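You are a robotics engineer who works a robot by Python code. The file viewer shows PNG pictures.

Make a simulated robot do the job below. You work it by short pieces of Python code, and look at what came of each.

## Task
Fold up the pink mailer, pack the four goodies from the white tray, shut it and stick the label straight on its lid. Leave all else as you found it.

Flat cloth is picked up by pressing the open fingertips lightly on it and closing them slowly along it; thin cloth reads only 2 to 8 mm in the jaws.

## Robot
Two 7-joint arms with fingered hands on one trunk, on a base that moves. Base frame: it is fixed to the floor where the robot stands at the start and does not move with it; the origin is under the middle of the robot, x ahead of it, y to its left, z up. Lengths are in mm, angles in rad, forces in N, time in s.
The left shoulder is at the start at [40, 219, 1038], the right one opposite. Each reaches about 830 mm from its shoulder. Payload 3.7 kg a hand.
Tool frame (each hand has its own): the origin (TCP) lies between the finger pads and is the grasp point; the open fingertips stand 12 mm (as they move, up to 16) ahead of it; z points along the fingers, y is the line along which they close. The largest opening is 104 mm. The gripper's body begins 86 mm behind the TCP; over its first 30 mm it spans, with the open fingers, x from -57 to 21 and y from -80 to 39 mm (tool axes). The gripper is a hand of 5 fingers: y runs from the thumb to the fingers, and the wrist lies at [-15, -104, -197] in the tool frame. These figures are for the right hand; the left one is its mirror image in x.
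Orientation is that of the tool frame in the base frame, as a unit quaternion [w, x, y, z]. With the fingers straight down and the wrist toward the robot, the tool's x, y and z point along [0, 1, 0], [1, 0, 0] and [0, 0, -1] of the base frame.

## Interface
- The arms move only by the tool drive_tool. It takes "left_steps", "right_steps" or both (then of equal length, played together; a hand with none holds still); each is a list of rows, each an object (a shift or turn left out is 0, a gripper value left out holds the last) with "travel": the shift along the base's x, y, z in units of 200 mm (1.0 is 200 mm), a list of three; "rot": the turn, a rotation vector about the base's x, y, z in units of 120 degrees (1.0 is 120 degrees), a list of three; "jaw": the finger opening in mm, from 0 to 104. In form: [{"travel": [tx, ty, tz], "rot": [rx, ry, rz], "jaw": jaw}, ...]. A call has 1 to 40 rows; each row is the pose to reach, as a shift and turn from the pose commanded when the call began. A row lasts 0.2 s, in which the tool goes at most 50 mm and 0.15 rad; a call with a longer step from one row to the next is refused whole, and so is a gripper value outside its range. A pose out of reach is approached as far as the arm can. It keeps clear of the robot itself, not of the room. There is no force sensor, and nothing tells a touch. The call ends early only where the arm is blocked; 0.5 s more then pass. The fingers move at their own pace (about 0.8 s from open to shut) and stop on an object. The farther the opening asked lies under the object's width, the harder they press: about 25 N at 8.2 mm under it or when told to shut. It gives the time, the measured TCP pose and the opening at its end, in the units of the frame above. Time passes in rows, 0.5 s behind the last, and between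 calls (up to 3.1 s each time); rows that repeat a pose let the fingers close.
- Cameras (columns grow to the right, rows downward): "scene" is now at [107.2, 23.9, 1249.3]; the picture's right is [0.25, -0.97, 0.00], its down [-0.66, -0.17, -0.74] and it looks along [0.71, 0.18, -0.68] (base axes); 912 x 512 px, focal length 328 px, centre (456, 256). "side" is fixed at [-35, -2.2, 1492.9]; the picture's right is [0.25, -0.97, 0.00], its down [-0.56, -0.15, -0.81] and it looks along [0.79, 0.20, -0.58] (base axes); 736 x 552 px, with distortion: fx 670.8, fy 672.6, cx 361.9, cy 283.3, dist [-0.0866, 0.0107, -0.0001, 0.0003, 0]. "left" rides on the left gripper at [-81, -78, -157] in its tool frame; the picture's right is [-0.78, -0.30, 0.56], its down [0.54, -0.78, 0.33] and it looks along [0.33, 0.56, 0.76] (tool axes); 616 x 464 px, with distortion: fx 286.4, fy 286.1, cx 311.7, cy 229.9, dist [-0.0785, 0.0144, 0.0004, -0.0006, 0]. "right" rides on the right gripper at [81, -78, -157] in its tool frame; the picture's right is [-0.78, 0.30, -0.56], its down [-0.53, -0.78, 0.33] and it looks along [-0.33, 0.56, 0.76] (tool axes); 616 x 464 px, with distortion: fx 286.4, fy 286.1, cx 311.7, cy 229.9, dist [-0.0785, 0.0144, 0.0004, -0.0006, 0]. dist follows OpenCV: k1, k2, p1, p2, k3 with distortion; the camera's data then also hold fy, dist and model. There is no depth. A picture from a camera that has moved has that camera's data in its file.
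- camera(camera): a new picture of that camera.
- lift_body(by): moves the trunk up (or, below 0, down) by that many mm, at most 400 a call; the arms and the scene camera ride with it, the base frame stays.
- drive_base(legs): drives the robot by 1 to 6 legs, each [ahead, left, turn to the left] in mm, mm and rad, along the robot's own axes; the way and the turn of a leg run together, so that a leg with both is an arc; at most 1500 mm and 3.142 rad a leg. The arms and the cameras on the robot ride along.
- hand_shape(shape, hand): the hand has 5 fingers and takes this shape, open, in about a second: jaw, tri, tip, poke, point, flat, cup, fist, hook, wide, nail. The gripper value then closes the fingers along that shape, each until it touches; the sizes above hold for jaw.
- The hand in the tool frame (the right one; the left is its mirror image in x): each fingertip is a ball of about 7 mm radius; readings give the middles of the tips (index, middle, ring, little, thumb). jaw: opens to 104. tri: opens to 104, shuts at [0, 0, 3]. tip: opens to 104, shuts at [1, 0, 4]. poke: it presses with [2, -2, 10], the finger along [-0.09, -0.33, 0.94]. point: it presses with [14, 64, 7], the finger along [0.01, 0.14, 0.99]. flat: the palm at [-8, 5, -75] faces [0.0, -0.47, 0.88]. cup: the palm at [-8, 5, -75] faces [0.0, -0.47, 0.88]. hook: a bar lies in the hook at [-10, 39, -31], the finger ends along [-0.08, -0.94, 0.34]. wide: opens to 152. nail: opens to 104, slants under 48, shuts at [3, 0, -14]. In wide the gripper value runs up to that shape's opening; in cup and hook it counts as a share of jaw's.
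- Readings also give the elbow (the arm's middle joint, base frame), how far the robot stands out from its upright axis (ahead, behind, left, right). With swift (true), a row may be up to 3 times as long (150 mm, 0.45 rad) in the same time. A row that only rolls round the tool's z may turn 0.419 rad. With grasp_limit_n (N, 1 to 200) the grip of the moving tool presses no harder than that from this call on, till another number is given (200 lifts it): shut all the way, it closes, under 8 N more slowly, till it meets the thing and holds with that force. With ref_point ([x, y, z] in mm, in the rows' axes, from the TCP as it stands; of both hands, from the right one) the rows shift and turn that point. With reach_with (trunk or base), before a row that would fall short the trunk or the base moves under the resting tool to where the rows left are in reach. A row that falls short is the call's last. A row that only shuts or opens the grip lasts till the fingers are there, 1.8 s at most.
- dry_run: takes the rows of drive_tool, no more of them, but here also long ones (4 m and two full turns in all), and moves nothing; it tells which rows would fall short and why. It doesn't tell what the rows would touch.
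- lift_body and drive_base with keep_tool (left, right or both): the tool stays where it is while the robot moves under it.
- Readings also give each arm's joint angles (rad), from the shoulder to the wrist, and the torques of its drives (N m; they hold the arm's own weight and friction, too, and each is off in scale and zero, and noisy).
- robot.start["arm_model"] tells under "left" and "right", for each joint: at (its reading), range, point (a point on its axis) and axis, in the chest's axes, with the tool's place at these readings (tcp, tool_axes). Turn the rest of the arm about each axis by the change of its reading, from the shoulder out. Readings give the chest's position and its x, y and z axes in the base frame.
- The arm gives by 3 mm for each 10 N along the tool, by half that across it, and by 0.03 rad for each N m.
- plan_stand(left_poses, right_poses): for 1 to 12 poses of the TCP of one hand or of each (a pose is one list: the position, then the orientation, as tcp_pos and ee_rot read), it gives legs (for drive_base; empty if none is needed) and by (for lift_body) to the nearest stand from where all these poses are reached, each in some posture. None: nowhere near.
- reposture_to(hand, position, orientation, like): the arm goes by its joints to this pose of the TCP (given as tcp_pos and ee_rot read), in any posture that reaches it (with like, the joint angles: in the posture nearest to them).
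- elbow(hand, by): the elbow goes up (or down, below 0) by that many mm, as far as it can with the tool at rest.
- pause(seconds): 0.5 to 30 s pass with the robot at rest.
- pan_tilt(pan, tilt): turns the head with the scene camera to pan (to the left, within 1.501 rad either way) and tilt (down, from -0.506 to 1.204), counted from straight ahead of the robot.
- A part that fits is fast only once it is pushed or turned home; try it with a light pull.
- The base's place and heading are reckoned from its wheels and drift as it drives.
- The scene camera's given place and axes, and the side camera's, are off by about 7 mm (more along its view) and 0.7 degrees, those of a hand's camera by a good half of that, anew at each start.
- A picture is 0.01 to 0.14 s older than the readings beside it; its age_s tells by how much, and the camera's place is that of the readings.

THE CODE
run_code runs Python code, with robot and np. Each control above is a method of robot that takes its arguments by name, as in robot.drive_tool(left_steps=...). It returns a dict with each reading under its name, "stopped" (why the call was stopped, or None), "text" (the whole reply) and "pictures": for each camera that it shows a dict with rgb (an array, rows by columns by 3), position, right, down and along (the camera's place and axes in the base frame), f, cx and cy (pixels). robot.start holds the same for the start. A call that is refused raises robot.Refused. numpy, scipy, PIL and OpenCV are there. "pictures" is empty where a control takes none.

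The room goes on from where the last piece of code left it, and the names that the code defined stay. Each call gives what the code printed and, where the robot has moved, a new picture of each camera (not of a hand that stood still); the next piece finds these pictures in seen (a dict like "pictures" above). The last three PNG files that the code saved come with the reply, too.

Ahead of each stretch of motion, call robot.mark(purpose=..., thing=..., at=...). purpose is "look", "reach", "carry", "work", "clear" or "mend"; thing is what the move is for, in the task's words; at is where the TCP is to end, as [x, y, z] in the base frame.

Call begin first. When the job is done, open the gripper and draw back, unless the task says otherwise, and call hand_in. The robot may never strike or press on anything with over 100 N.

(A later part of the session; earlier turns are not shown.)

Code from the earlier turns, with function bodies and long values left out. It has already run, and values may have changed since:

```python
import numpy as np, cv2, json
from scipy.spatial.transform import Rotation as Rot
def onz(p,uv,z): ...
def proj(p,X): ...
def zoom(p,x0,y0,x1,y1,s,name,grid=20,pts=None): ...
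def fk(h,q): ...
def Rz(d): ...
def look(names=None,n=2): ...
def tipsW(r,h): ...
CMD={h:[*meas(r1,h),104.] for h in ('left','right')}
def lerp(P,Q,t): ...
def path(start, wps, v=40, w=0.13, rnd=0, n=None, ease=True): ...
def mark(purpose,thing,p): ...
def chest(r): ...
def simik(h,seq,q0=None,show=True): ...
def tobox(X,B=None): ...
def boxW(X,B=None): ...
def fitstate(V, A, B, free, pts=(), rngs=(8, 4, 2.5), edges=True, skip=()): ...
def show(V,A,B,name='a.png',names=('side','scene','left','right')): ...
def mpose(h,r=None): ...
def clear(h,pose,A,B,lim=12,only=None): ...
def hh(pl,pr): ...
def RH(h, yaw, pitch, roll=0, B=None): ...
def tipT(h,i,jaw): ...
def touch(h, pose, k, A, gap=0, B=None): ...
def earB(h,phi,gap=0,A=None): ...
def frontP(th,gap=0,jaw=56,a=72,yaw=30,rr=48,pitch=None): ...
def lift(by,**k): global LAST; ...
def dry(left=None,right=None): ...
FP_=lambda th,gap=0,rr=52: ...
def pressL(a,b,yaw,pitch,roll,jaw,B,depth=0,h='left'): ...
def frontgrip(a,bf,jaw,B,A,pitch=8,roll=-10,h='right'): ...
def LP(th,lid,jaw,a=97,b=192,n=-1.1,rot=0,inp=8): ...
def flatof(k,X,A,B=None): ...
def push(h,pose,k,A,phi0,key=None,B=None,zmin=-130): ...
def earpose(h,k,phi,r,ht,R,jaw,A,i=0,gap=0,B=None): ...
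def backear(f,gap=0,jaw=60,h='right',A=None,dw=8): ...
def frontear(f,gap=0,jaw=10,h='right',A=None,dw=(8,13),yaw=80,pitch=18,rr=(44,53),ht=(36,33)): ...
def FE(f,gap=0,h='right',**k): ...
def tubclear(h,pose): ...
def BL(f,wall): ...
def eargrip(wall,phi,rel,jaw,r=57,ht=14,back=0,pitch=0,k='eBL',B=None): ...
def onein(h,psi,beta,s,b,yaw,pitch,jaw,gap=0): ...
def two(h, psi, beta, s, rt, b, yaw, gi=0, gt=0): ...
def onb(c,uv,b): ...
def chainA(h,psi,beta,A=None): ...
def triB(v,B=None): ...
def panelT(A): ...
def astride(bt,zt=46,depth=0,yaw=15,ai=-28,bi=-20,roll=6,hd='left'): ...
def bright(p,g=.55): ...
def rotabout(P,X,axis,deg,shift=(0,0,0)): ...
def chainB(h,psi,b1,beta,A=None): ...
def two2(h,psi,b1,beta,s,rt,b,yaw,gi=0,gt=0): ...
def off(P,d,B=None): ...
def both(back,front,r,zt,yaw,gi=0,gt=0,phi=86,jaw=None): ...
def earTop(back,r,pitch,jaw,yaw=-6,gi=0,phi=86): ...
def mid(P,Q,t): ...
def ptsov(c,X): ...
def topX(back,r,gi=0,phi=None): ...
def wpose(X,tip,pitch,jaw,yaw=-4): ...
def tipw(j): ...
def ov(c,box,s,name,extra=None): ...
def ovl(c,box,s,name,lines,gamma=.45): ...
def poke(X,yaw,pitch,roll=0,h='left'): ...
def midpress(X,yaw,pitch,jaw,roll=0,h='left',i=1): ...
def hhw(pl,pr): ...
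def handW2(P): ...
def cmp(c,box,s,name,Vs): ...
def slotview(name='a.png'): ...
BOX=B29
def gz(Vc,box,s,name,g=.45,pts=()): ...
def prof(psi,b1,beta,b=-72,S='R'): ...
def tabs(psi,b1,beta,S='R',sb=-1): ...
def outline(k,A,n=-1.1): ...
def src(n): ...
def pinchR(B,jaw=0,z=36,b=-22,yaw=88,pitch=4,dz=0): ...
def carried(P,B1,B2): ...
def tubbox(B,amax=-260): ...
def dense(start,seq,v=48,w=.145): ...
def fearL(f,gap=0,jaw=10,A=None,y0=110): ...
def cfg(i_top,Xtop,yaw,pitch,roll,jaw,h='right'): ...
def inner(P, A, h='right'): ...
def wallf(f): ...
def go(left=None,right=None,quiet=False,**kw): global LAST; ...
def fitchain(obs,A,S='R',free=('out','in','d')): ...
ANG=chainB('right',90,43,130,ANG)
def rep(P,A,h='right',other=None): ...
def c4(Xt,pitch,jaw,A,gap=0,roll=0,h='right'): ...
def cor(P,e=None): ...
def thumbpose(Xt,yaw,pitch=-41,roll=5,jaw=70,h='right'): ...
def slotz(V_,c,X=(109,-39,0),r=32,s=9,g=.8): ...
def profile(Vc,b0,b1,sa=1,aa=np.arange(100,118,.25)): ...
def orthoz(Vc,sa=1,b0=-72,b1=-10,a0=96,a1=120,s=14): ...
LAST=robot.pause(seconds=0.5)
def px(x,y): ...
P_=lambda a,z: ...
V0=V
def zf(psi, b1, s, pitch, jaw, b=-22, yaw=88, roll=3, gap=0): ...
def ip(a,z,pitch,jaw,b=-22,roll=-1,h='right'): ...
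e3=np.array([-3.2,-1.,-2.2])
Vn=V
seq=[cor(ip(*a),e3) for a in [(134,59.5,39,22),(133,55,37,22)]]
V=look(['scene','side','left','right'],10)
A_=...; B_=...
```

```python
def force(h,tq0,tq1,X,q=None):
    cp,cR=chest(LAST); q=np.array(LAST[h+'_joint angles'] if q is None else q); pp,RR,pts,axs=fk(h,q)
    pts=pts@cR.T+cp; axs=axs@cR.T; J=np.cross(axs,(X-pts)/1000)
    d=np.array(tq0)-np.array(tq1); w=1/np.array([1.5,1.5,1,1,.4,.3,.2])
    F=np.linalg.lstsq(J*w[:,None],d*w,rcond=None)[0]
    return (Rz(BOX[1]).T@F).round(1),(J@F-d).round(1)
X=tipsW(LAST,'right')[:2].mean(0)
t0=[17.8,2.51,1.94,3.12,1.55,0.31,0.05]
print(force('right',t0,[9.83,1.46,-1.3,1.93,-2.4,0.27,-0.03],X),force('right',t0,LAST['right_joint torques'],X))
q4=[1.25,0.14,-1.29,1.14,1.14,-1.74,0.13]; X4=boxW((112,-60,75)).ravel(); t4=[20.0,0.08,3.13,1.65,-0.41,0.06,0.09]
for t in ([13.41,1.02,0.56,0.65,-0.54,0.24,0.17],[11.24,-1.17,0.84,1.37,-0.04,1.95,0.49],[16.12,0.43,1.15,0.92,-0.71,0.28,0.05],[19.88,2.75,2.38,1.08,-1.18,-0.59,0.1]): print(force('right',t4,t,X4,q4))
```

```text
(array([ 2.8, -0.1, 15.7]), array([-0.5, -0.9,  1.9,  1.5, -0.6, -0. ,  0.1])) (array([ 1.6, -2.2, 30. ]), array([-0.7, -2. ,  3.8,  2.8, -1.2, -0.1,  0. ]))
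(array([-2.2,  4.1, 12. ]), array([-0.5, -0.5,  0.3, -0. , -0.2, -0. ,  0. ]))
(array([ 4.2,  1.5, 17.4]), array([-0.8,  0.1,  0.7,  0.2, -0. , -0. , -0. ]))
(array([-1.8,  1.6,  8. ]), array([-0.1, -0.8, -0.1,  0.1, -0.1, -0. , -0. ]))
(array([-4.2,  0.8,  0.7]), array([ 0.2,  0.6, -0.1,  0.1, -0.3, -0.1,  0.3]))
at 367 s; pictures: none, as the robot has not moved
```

```python
ANG.update(back=A_['back'],lid=A_['lid'],front=87); BOX[:]=B_
PR=CMD['right']; ML=mpose('left'); ML=(ML[0],ML[1],104)
st=[(64,110,8,62,-20,3,0),(73,111,20,58,-14,4,0),(82,114,32,52,-7,3,0),(88,122,44,46,-2,0,0),(89.5,135,50,41,0,0,0),(90,150,50,34,0,0,0),(90,162,47,28,0,0,0),(90,172,45,24,0,0,0)]
RL=[]
for psi,be,s,rt,b,gi,gt in st:
    P,x,A=two2('right',psi,be/2,be,s,rt,b,88,gi=gi,gt=gt); RL.append(P); print(x.round(0),end=' '); rep(P,A)
Pp=(boxW((112.3,6,24)).ravel(),RH('right',90,2,0),6); Af_=chainB('right',90,90,180,ANG); rep(Pp,Af_)
o=simik('right',RL+[Pp])
for pit,jaw in ((15,60),(22,60),(30,60)):
    T=midpress((108.5,-54,78),-3,pit,jaw); print(pit,round(hh(T,Pp)),clear('left',T,Af_,BOX,12),[tobox(T[0]+T[1]@tipT('left',i,jaw)).round(0).tolist() for i in range(5)]); o=simik('left',[lerp(CMD['left'],T,t) for t in np.linspace(0,1,8)])
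```

```text
[61. 18.] 18 [[134.0, -20.0, 78.0], [139.0, 13.0, 80.0], [149.0, 28.0, 88.0], [151.0, -15.0, 51.0]] {'inR': (2.6, (6, 15, 4)), 'outR': (-0.4, (0, -15, 3)), 'spR': (1.2, (0, -15, 3))} 187
[43. 28.] 28 [[109.0, -14.0, 80.0], [113.0, 19.0, 83.0], [121.0, 35.0, 93.0], [141.0, -9.0, 52.0]] {'inR': (4.2, (-11, 21, 4)), 'outR': (0.2, (0, -21, 3)), 'spR': (4.6, (0, -21, 3))} 161
[28. 38.] 38 [[85.0, -7.0, 73.0], [88.0, 26.0, 76.0], [92.0, 42.0, 88.0], [131.0, -3.0, 49.0]] {'inR': (2.5, (-11, 25, 4)), 'outR': (-0.5, (0, -25, 3))} 150
[11. 44.] 44 [[69.0, -2.0, 55.0], [71.0, 31.0, 59.0], [72.0, 47.0, 71.0], [126.0, 2.0, 45.0]] {'inR': (0.1, (-11, 29, 4)), 'outR': (0.4, (0, -29, 3))} 133
[ 1. 43.] 43 [[68.0, -0.0, 40.0], [69.0, 33.0, 44.0], [67.0, 49.0, 56.0], [125.0, 4.0, 40.0]] {'inR': (0.3, (-11, 29, 4)), 'outR': (0.9, (0, -29, 3))} 126
[-4. 34.] 34 [[76.0, 0.0, 29.0], [77.0, 33.0, 33.0], [75.0, 49.0, 44.0], [124.0, 4.0, 33.0]] {'inR': (-1.0, (-11, 23, 4)), 'outR': (-0.6, (0, -23, 3))} 133
[-2. 24.] 24 [[86.0, -0.0, 25.0], [87.0, 33.0, 29.0], [85.0, 49.0, 41.0], [124.0, 5.0, 27.0]] {'inR': (-0.2, (-11, 19, 4)), 'outR': (0.4, (0, -19, 3))} 142
[ 2. 16.] 16 [[94.0, 0.0, 23.0], [96.0, 33.0, 27.0], [95.0, 49.0, 39.0], [124.0, 5.0, 23.0]] {'inR': (-0.2, (-27, 15, 0)), 'outR': (0.5, (0, -15, 3))} 151
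6 [[102.0, -0.0, 20.0], [102.0, 33.0, 24.0], [101.0, 49.0, 36.0], [122.0, 6.0, 21.0]] {'inR': (-0.3, (-27, 11, 0)), 'outR': (-0.7, (0, -11, 3))} 157
right max err 0.0 0.000 min margin 0.29 at row 0 [ 0.81  0.33 -0.49  0.62  2.27 -1.72 -1.77] end [ 1.06  0.4  -1.03  1.13  1.63 -1.36 -1.18]
15 21 {'eFR': (4.8, (11, 37, 4)), 'outR': (4.2, (11, 37, 4)), 'spR': (2.6, (11, 37, 4)), 'inR': (2.3, (11, 37, 4))} [[125.0, -53.0, 78.0], [108.0, -54.0, 78.0], [93.0, -56.0, 82.0], [77.0, -58.0, 94.0], [123.0, -125.0, 60.0]]
left max err 0.0 0.000 min margin 0.10 at row 7 [ 1.27 -0.07 -1.68  1.74  0.42 -1.91  1.9 ] end [ 1.27 -0.07 -1.68  1.74  0.42 -1.91  1.9 ]
22 25 {'eFR': (4.8, (11, 37, 4)), 'outR': (4.2, (11, 37, 4)), 'spR': (2.6, (11, 37, 4)), 'inR': (2.3, (11, 37, 4))} [[125.0, -53.0, 78.0], [108.0, -54.0, 78.0], [93.0, -56.0, 82.0], [77.0, -60.0, 94.0], [123.0, -122.0, 51.0]]
left max err 0.0 0.000 min margin 0.03 at row 7 [ 1.17 -0.08 -1.68  1.74  0.19 -1.98  1.84] end [ 1.17 -0.08 -1.68  1.74  0.19 -1.98  1.84]
30 28 {'eFR': (4.8, (11, 37, 4)), 'outR': (4.2, (11, 37, 4)), 'spR': (2.6, (11, 37, 4)), 'inR': (2.3, (11, 37, 4))} [[125.0, -53.0, 78.0], [108.0, -54.0, 78.0], [93.0, -57.0, 81.0], [77.0, -62.0, 93.0], [123.0, -118.0, 42.0]]
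left max err 3.8 0.017 min margin 0.02 at row 6 [ 1.06  0.02 -1.66  1.83 -0.01 -1.99  1.76] end [ 1.   -0.09 -1.65  1.72 -0.15 -1.99  1.7 ]
at 367 s; pictures: none, as the robot has not moved
```

```python
e2=np.array([-2.,-1.,-1.5])
Z1=ip(133,77,39,22,b=-21); Z2=ip(124,80,41,24,b=-19)
wp=[(*cor(Z1,e2),12),(*cor(Z2,e2),14)]+[(*cor(P,e2),v) for P,v in zip(RL[1:],(16,16,16,13,12,10,8))]
seq=path(PR,wp,w=.12); print(len(seq),[round(p[2]) for p in seq])
mark('mend','pink mailer: roll the right inner wall down again',seq[-1][0])
go(right=seq+[seq[-1]],grasp_limit_n=12)
V=look(['scene','side','left','right'],8)
A_,B_=fitstate(V,ANG,BOX,['front','back','lid','x','y','yaw'],skip=('eFR','eBR','eBL','spR','inR','outR','eFL'),rngs=(8,4,2.5))
print(tobox(tipsW(LAST,'right'),B_).round(1))
show(V,chainB('right',90,86,172,A_),B_,'a.png')
```

```text
13 [22, 22, 24, 28, 32, 37, 40, 42, 44, 43, 35, 22, 16]
left p [-139.    49.2   64.6] err [-0.3  0.5  6.7] rot err [1.8 0.4 0.1] gap 107.4 q [ 1.08  0.67 -1.35  2.14  0.46 -1.72  1.57]
   tips [[-5.7, 60.0, 1.6], [11.2, 62.1, 3.1], [26.9, 61.4, 0.2], [43.6, 57.7, -20.2], [0.0, -60.8, 1.1]] tq [5.7, 1.42, 1.3, 0.05, 1.26, -0.12, 0.0]
right p [ 64.4 113.5  27.2] err [1.5 0.1 2.2] rot err [ 0.   0.2 -0.1] gap 32.1 q [ 1.04  0.42 -1.02  1.19  1.62 -1.34 -1.12]
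   tips [[6.0, 22.1, 4.6], [-10.8, 23.0, 3.3], [-27.8, 24.0, -0.1], [-42.9, 20.9, -12.0], [1.3, -18.5, 1.3]] tq [19.49, 2.21, 2.88, 2.52, 0.37, 0.38, 0.11]
t 370.2 stopped None chest [211.5, -247.7, 1207.8]
fit {'front': 86.0, 'back': 89.5, 'lid': -14.4, 'x': -43.2, 'y': 92.6, 'yaw': 9.2} {'dustR': 51, 'tuck': 89, 'inL': 38, 'dustL': 70, 'front': 25} pts 
[[ 87.   -1.5  23.4]
 [ 86.9  15.3  24.7]
 [ 86.8  32.4  28.2]
 [ 91.1  47.3  40. ]
 [127.9   1.3  25.2]]
at 371 s; pictures: scene, right, side, a.png
```

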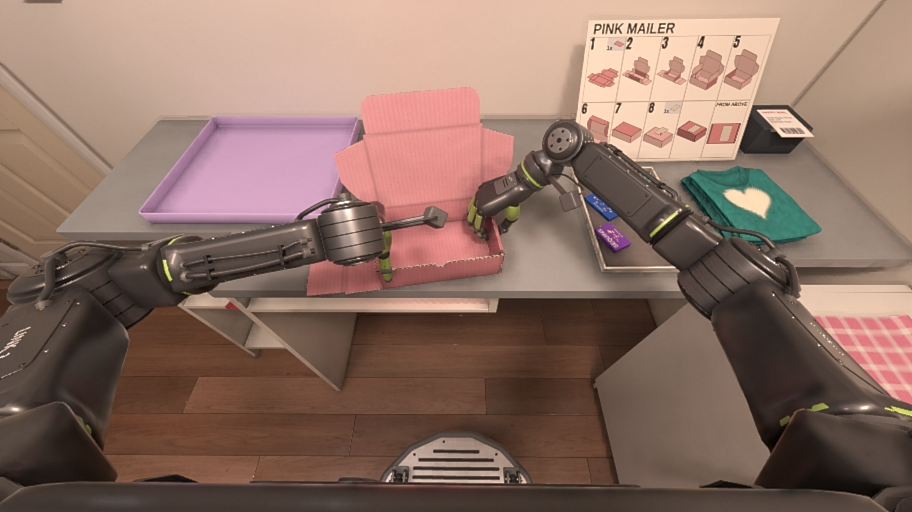

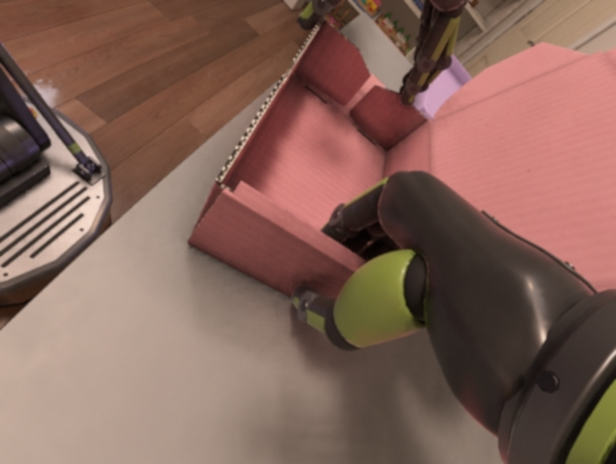

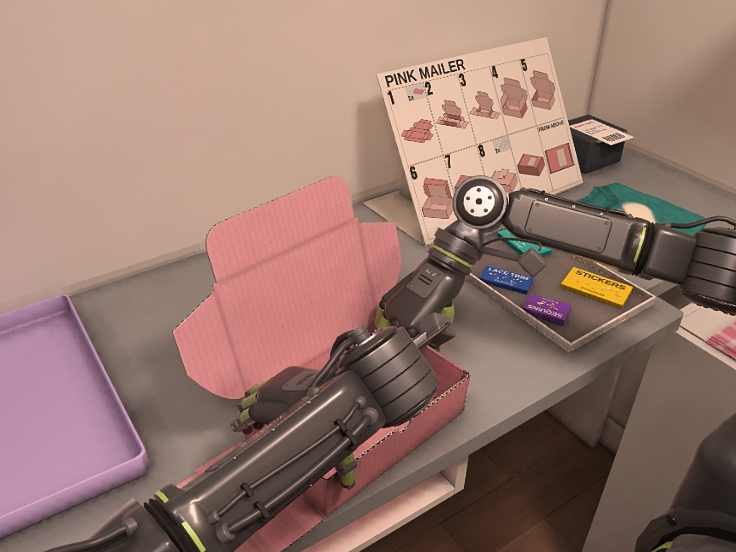

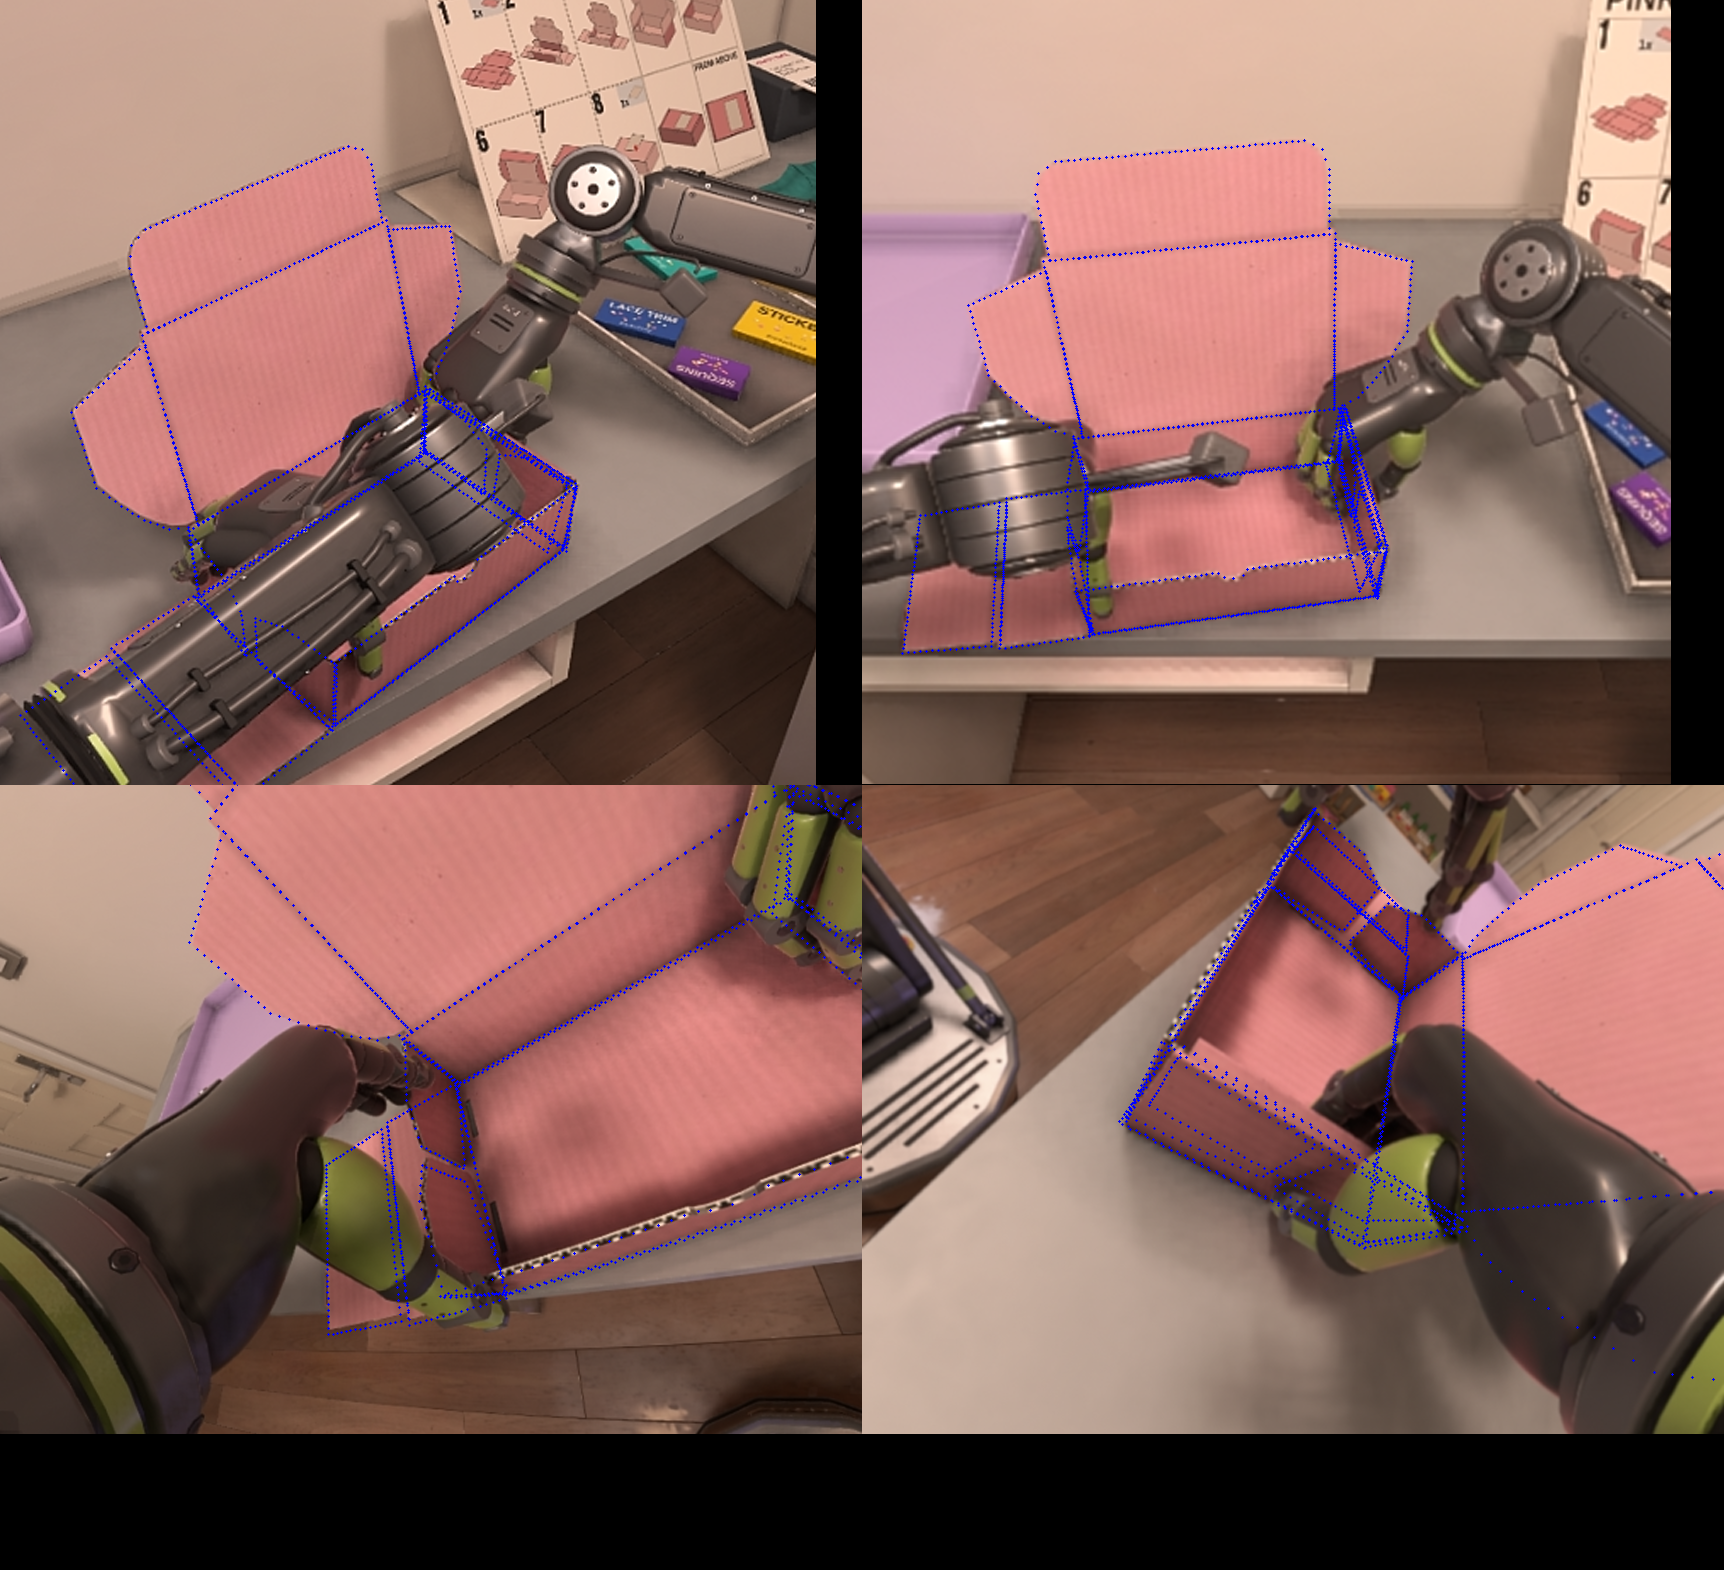

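```python
ANG.update(back=A_['back'],lid=A_['lid']); BOX[:]=B_
PR=CMD['right']
e2=np.array([-2.,-0.5,-2.])
Pp=cor((boxW((112.3,6,23)).ravel(),RH('right',90,2,0),2),e2)
seq=[lerp(PR,Pp,.33),lerp(PR,Pp,.66),Pp,Pp,Pp]
mark('work','pink mailer: press right inner wall out against the ears',Pp[0])
go(right=seq)
V=look(['scene','side','left','right'],12)
A_,B_=fitstate(V,ANG,BOX,['front','back','lid','x','y','yaw'],skip=('eFR','eBR','eBL','spR','inR','outR','eFL'),rngs=(8,4,2.5))
print(tobox(tipsW(LAST,'right'),B_).round(1))
zoom(V['right'],180,150,340,300,6,'a.png',10)
zoom(V['side'],440,350,490,410,15,'c.png',5)
```

```text
left p [-139.1   48.2   65.2] err [-0.4 -0.5  7.3] rot err [1.8 0.5 0.1] gap 107.7 q [ 1.08  0.67 -1.35  2.14  0.46 -1.72  1.57]
   tips [[-5.7, 60.0, 1.6], [11.2, 62.1, 3.1], [26.9, 61.4, 0.2], [43.6, 57.7, -20.2], [0.0, -60.8, 1.1]] tq [6.25, 0.69, 1.19, 0.07, 1.33, -0.04, -0.03]
right p [ 69.6 115.9  25.5] err [ 4.9 -0.   4.5] rot err [-0.3  0.1 -0. ] gap 12.9 q [ 1.06  0.4  -1.02  1.13  1.63 -1.38 -1.19]
   tips [[6.0, 10.9, 3.2], [-11.6, 10.3, 3.2], [-27.5, 12.1, 0.9], [-42.6, 12.3, -12.0], [0.3, -8.8, 1.0]] tq [18.22, -1.21, 2.33, 2.49, 0.76, 1.35, -0.1]
t 372.9 stopped None chest [212.6, -250.2, 1207.9]
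fit {'front': 86.7, 'back': 89.4, 'lid': -14.4, 'x': -42.9, 'y': 92.3, 'yaw': 9.1} {'dustR': 51, 'tuck': 88, 'inL': 37, 'dustL': 69, 'front': 25} pts 
[[103.8  -0.5  22.7]
 [104.4  17.1  22.6]
 [102.7  33.   24.9]
 [103.   48.1  37.7]
 [123.6   5.2  24.2]]
at 373 s; pictures: scene, right, side, a.png, c.png
```

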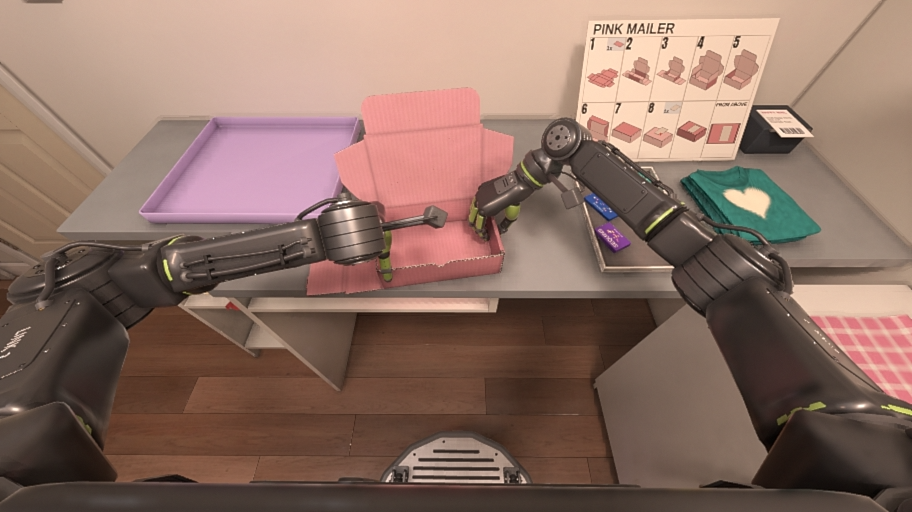

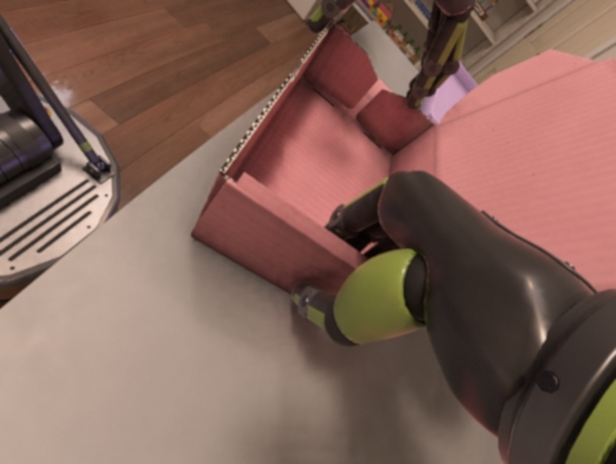

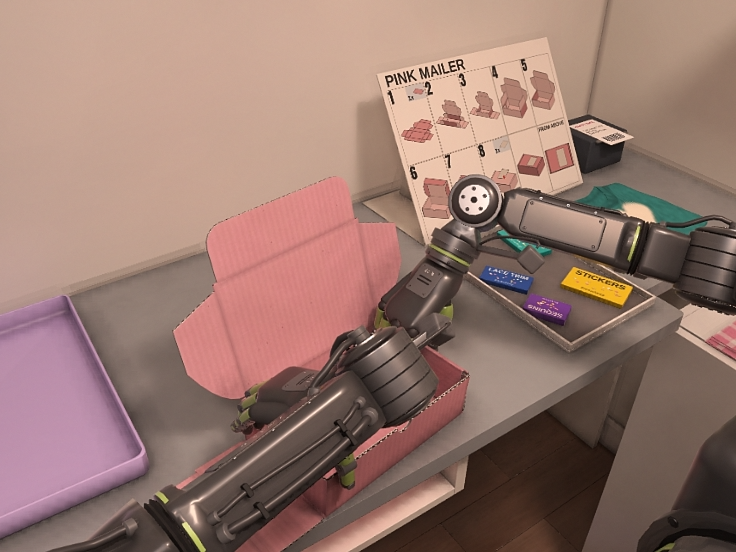

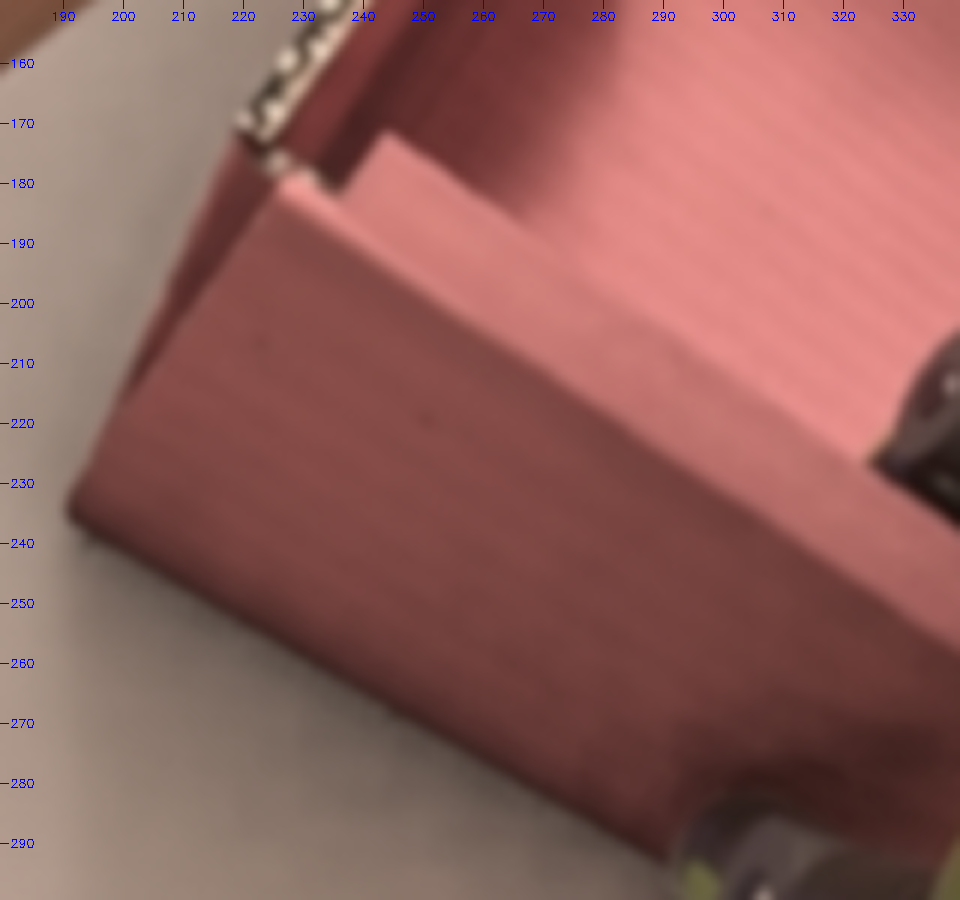

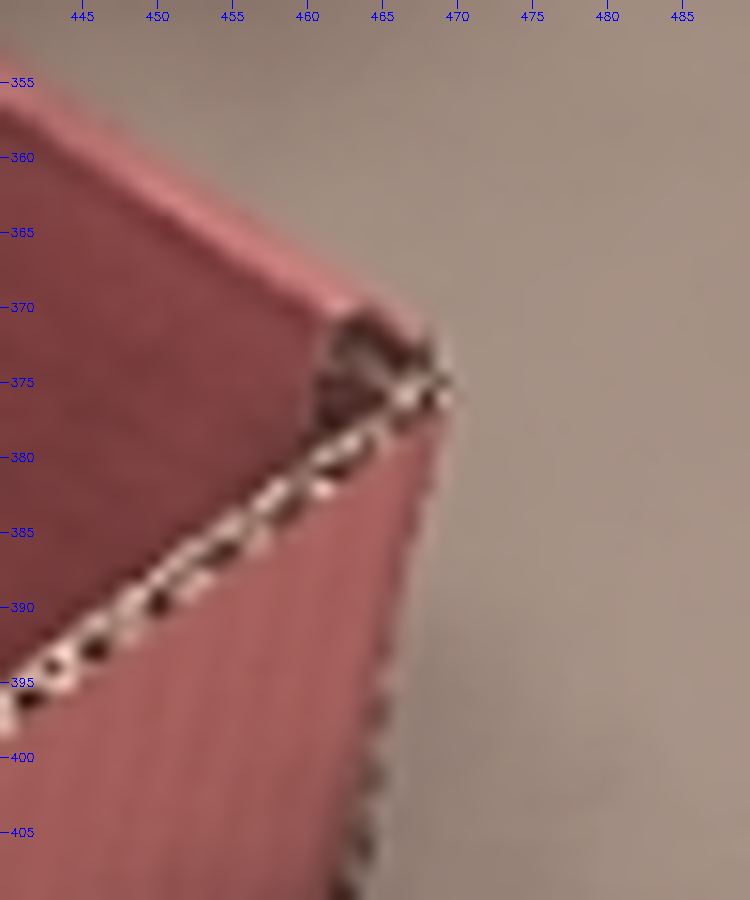

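```python
ANG.update(back=A_['back'],lid=A_['lid'],front=87); BOX[:]=B_
print('inner',triB([('right',(243.8,171.2)),('side',(461,370.8))]),'outer',triB([('right',(225.5,181.3)),('side',(468,372))]),'spine outer',triB([('right',(236,182)),('side',(464.2,370))]),'front corner',triB([('right',(221,173)),('side',(468.7,375.3))]))
print(force('right',[19.49,2.21,2.88,2.52,0.37,0.38,0.11],LAST['right_joint torques'],mpose('right')[0]))
PL=CMD['left']; PR=CMD['right']; MR=(PR[0],PR[1],8); Af_=chainB('right',90,90,180,ANG)
for yaw,pit,jaw in ((-3,12,60),(10,15,60),(20,15,60),(20,22,60),(10,8,60)):
    T=midpress((108.5,-54,78),yaw,pit,jaw); print(yaw,pit,round(hh(T,MR)),[tobox(T[0]+T[1]@tipT('left',i,jaw)).round(0).tolist() for i in range(5)]); o=simik('left',[lerp(CMD['left'],T,t) for t in np.linspace(0,1,8)])
print(tobox(PL[0]),Rot.from_matrix(RH('left',0,0,0).T@PL[1]).as_rotvec(degrees=True))
```

```text
inner (array([108.2, -68.5,  72. ]), array([0.4, 0.2])) outer (array([116.2, -73. ,  68.2]), array([1.1, 0.4])) spine outer (array([114.2, -68.8,  69.7]), array([0.4, 0.2])) front corner (array([113.1, -76.7,  67.3]), array([1.2, 0.5]))
(array([ 5.9, -3.3,  4.3]), array([ 0.1, -0.3,  0.1, -0.5,  0.1, -0.1, -0.1]))
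-3 12 19 [[125.0, -53.0, 78.0], [108.0, -54.0, 78.0], [93.0, -56.0, 82.0], [77.0, -57.0, 94.0], [123.0, -126.0, 64.0]]
left max err 0.0 0.000 min margin 0.12 at row 6 [ 1.29  0.04 -1.65  1.82  0.5  -1.88  1.89] end [ 1.32 -0.07 -1.68  1.73  0.52 -1.88  1.92]
10 15 21 [[125.0, -57.0, 78.0], [108.0, -54.0, 78.0], [93.0, -52.0, 82.0], [77.0, -51.0, 94.0], [107.0, -127.0, 60.0]]
left max err 0.0 0.000 min margin 0.22 at row 6 [ 1.22  0.15 -1.62  1.95  0.34 -1.79  1.71] end [ 1.22  0.06 -1.64  1.89  0.32 -1.78  1.71]
20 15 22 [[124.0, -60.0, 78.0], [108.0, -54.0, 78.0], [93.0, -50.0, 82.0], [78.0, -45.0, 94.0], [94.0, -125.0, 60.0]]
left max err 0.0 0.000 min margin 0.31 at row 2 [ 1.14  0.54 -1.47  2.12  0.43 -1.7   1.6 ] end [ 1.19  0.17 -1.61  1.98  0.27 -1.64  1.56]
20 22 24 [[124.0, -60.0, 78.0], [108.0, -54.0, 78.0], [93.0, -50.0, 82.0], [77.0, -47.0, 94.0], [95.0, -123.0, 51.0]]
left max err 0.0 0.000 min margin 0.30 at row 3 [ 1.13  0.47 -1.52  2.12  0.31 -1.7   1.61] end [ 1.09  0.18 -1.62  2.    0.05 -1.66  1.53]
10 8 16 [[125.0, -57.0, 78.0], [108.0, -54.0, 78.0], [93.0, -52.0, 82.0], [77.0, -49.0, 94.0], [107.0, -128.0, 69.0]]
left max err 0.0 0.000 min margin 0.25 at row 4 [ 1.22  0.33 -1.54  2.02  0.49 -1.75  1.68] end [ 1.31  0.07 -1.63  1.86  0.52 -1.72  1.72]
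[-101.48210384  -27.76867938   57.89819556] [-2.9972149   0.15830029 -6.04524424]
at 373 s; pictures: none, as the robot has not moved
```

```python
U1=off((PL[0],PL[1],122),(0,-2,13)); U2=off((PL[0],PL[1],118),(8,-4,42))
Th=midpress((109.5,-56,85),10,14,50)
U3=(boxW((20,-65,125)).ravel(),lerp(PL,Th,.5)[1],75); T2=off(Th,(-4,-2,22))
sL=path(PL,[(*U1,10),(*U2,25),(*U3,45),(*T2,35),(*Th,14)],rnd=1)
print(len(sL),[round(hh(p,MR)) for p in sL]); print([clear('left',p,Af_,BOX,6) for p in sL])
R1=off(PR,(2.5,0,1.5)); sR=[lerp(PR,R1,min(1,(i+1)/2)) for i in range(len(sL))]
dry(left=sL)
mark('reach','pink mailer: top of the right wall',Th[0])
go(left=sL,right=sR)
V=look(['scene','side','left','right'],12)
A_,B_=fitstate(V,ANG,BOX,['front','back','lid','x','y','yaw'],skip=('eFR','eBR','eBL','spR','inR','outR','eFL'),rngs=(8,4,2.5))
print(tobox(tipsW(LAST,'right'),B_).round(1)); print(tobox(tipsW(LAST,'left'),B_).round(1))
zoom(V['right'],180,110,340,260,6,'a.png',10)
zoom(V['left'],230,170,390,320,6,'c.png',10)
```

```text
12 [153, 155, 143, 109, 75, 45, 27, 22, 21, 22, 22, 21]
[{'front': (-3.9, (0, -54, -12)), 'eBL': (-8.3, (11, 63, 4))}, {'eBL': (5.4, (11, 67, 4))}, {}, {}, {}, {}, {}, {}, {}, {}, {}, {}]
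12 rows: every row is in reach
left p [83.9 23.1 80.9] err [-0.7  0.9 -0.2] rot err [ 0.1  0.3 -0. ] gap 50.0 q [ 1.18  0.05 -1.56  1.88  0.3  -1.82  1.62]
   tips [[-6.4, 31.8, 4.0], [11.1, 31.5, 3.8], [27.5, 33.4, 0.4], [42.5, 34.6, -11.9], [-0.3, -32.2, 2.9]] tq [11.74, -2.75, 5.54, 1.86, -1.01, -0.21, 0.05]
right p [ 69.6 117.7  24.7] err [2.4 1.3 2.2] rot err [-0.3  0.2 -0.1] gap 12.0 q [ 1.06  0.4  -1.02  1.14  1.64 -1.38 -1.18]
   tips [[6.5, 10.5, 3.5], [-11.6, 10.3, 3.2], [-27.1, 11.6, -0.1], [-42.0, 11.5, -12.1], [0.8, -7.4, 1.1]] tq [18.98, 0.82, 2.63, 2.37, 0.86, 0.6, 0.03]
t 376.0 stopped None chest [214.6, -248.5, 1207.2]
fit {'front': 85.4, 'back': 92.2, 'lid': -17.4, 'x': -43.3, 'y': 100.1, 'yaw': 7.8} {'dustR': 61, 'tuck': 132, 'inL': 32, 'dustL': 71, 'front': 19} pts 
[[103.8  -4.7  21.6]
 [103.6  13.4  21.9]
 [102.   28.9  25.1]
 [102.2  43.9  37.1]
 [121.6   1.4  23.3]]
[[ 126.7  -63.1   84.7]
 [ 109.4  -60.8   84.9]
 [  93.3  -57.4   88.8]
 [  78.3  -56.9  101.1]
 [ 111.2 -123.8   70.3]]
at 376 s; pictures: scene, left, side, a.png, c.png
```

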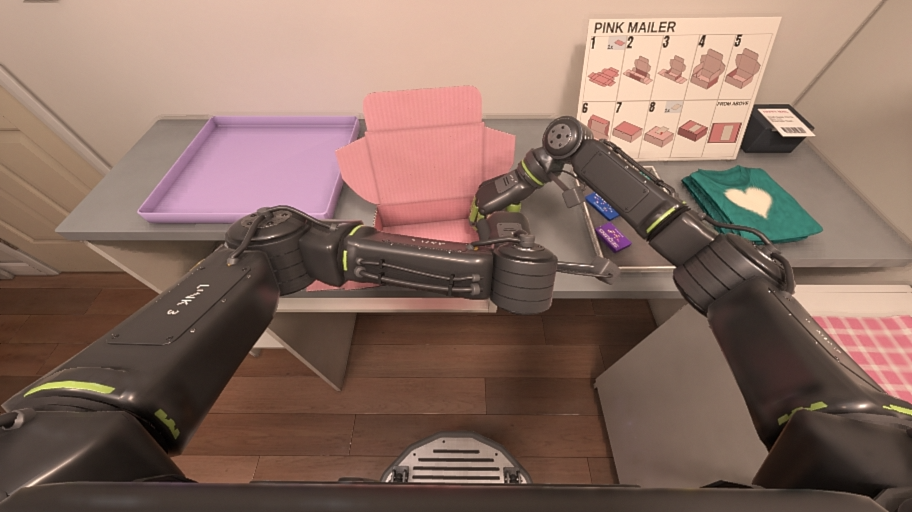

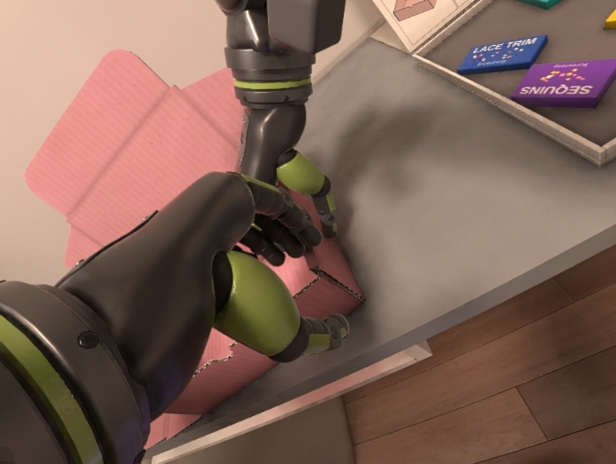

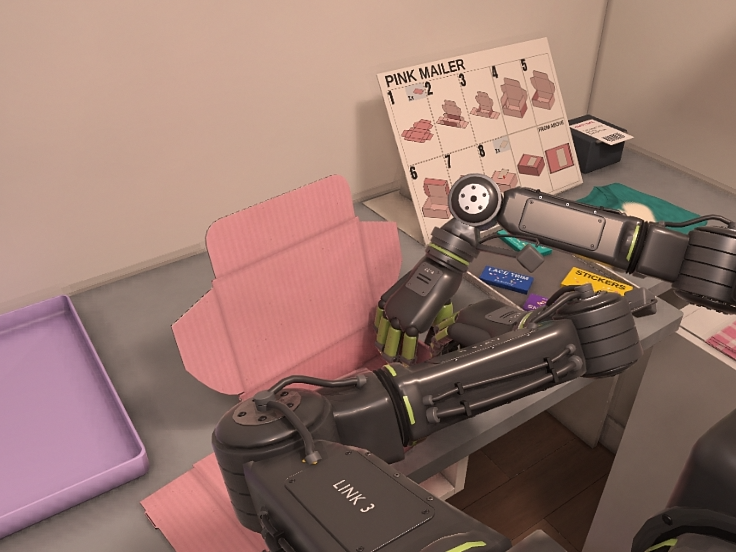

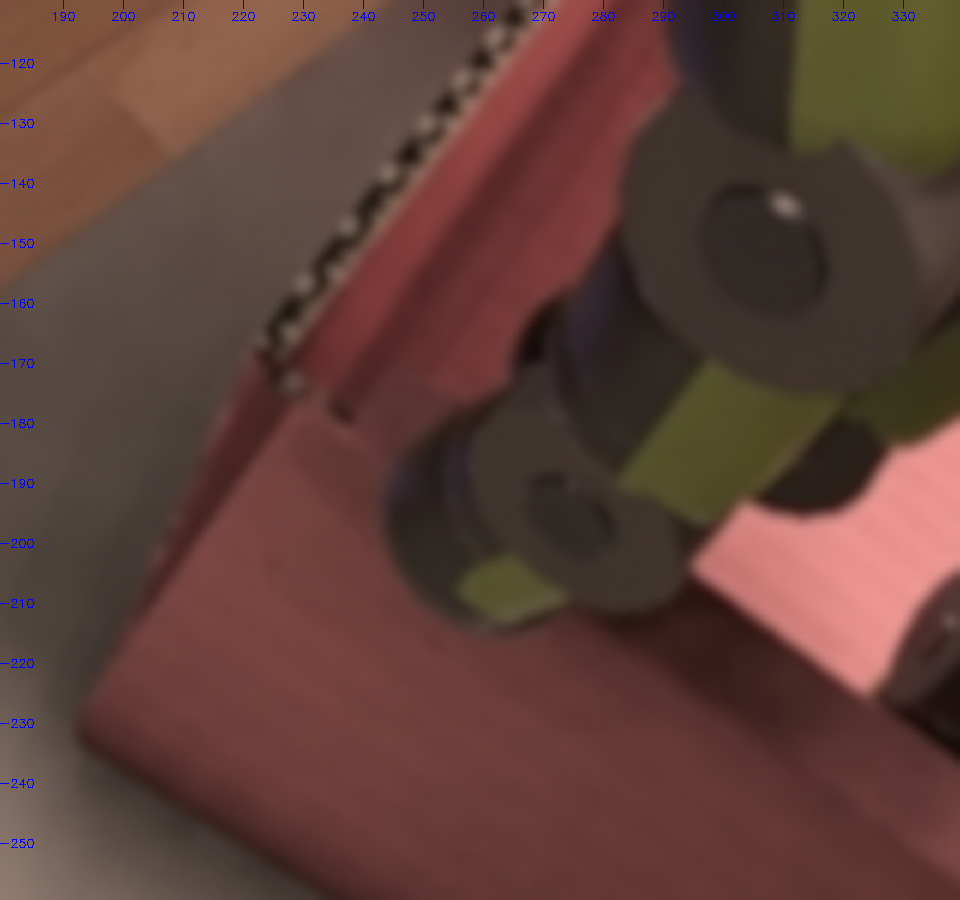

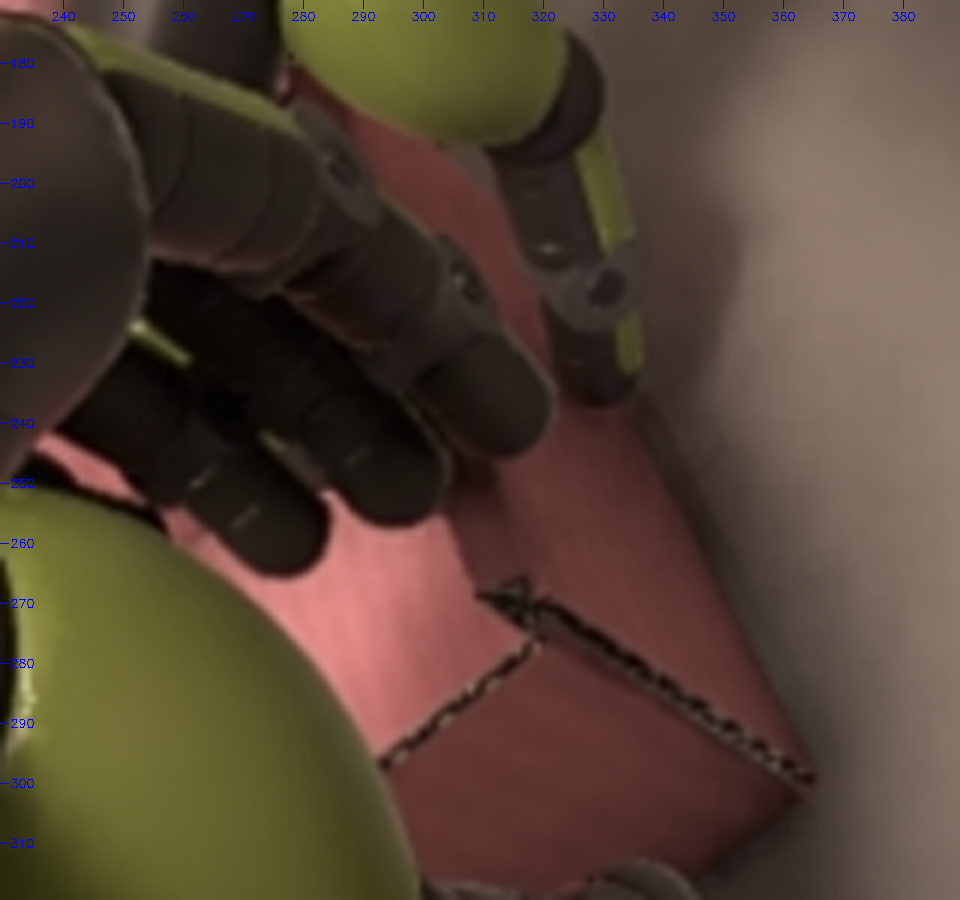

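```python
print('inner',triB([('right',(245.5,170.8)),('left',(308.5,268.5))]),'outer',triB([('right',(227,179.5)),('left',(320,268.8))]),'foot',triB([('right',(192.3,231)),('left',(365,299.5))]))
TL=tipsW(LAST,'left'); print(tobox(TL).round(1)); print(proj(V['left'],TL[:3]).round(1),proj(V['right'],TL[:3]).round(1))
print('index',triB([('right',(260,198)),('left',(313,237.5))]))
for z in (70,72): print(z,tobox(onz(V['left'],(308.5,268.5),z)).round(1),tobox(onz(V['left'],(303,256),z)).round(1))
print(tobox(V['left']['position']))
```

```text
inner (array([109.2, -66.9,  72.9]), array([2.2, 1.4])) outer (array([116.3, -71.4,  69.4]), array([2.8, 1.7])) foot (array([116.4, -71.1,   4.7]), array([1.1, 0.7]))
[[ 126.1  -58.3   84.7]
 [ 108.8  -55.6   84.9]
 [  92.8  -51.7   88.8]
 [  77.8  -50.9  101.1]
 [ 109.1 -118.6   70.3]]
[[313.5 239.4]
 [295.3 251.8]
 [275.7 259.4]] [[260.  193.7]
 [280.2 169.9]
 [302.4 148.9]]
index (array([127.1, -57.2,  84.9]), array([1.8, 1. ]))
70 [[106.8 -62.9  70. ]] [[106.4 -47.8  70. ]]
72 [[107.8 -65.   72. ]] [[107.4 -50.1  72. ]]
[ 174.17675525 -213.78792784  214.72263942]
at 376 s; pictures: none, as the robot has not moved
```

```python
V0=V; tqL0=LAST['left_joint torques']
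PL=CMD['left']; PR=CMD['right']
L1=off(PL,(0,0,-6)); L2=off(PL,(0,1,-20))
mark('work','pink mailer: press right wall top down',L2[0])
go(left=[L1,lerp(L1,L2,.33),lerp(L1,L2,.66),L2])
print(force('left',tqL0,LAST['left_joint torques'],tipsW(LAST,'left')[1]))
V=look(['scene','side','left','right'],12)
print(tobox(tipsW(LAST,'right')).round(1)); print(tobox(tipsW(LAST,'left')).round(1))
zoom(V['right'],200,130,320,240,8,'a.png',10)
zoom(V['left'],260,200,380,310,8,'c.png',10)
```

```text
left p [84.4 23.5 71. ] err [-0.1  0.3  9.9] rot err [1.6 0.2 0. ] gap 51.2 q [ 1.16  0.05 -1.59  1.87  0.24 -1.8   1.64]
   tips [[-6.4, 31.8, 4.0], [10.4, 32.5, 1.9], [27.5, 33.4, 0.4], [42.5, 34.6, -11.9], [-0.3, -32.2, 2.9]] tq [5.33, -0.66, 0.03, -1.28, 1.92, 0.21, 0.04]
right p [ 69.7 117.3  24.3] err [2.5 0.9 1.8] rot err [-0.2  0.1 -0.2] gap 12.0 q [ 1.06  0.4  -1.02  1.13  1.63 -1.38 -1.19]
   tips [[6.5, 10.5, 3.5], [-11.6, 10.3, 3.2], [-27.1, 11.6, -0.1], [-42.0, 11.5, -12.1], [0.8, -7.4, 1.1]] tq [19.73, -1.26, 2.98, 3.07, 1.76, 0.37, 0.09]
t 377.2 stopped None chest [213.0, -249.9, 1206.5]
(array([-1.7, -3.3, 19.1]), array([ 0.8, -0.6, -0.5, -0.2,  0. , -0. ,  0. ]))
[[104.5   0.3  21.2]
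 [104.8  18.4  21.5]
 [103.7  33.9  24.8]
 [104.3  48.8  36.7]
 [122.5   6.   22.9]]
[[ 126.5  -58.1   75.7]
 [ 110.   -55.    78. ]
 [  93.3  -51.6   79.7]
 [  78.2  -51.1   91.9]
 [ 109.7 -118.    59.5]]
at 377 s; pictures: scene, left, side, a.png, c.png
```

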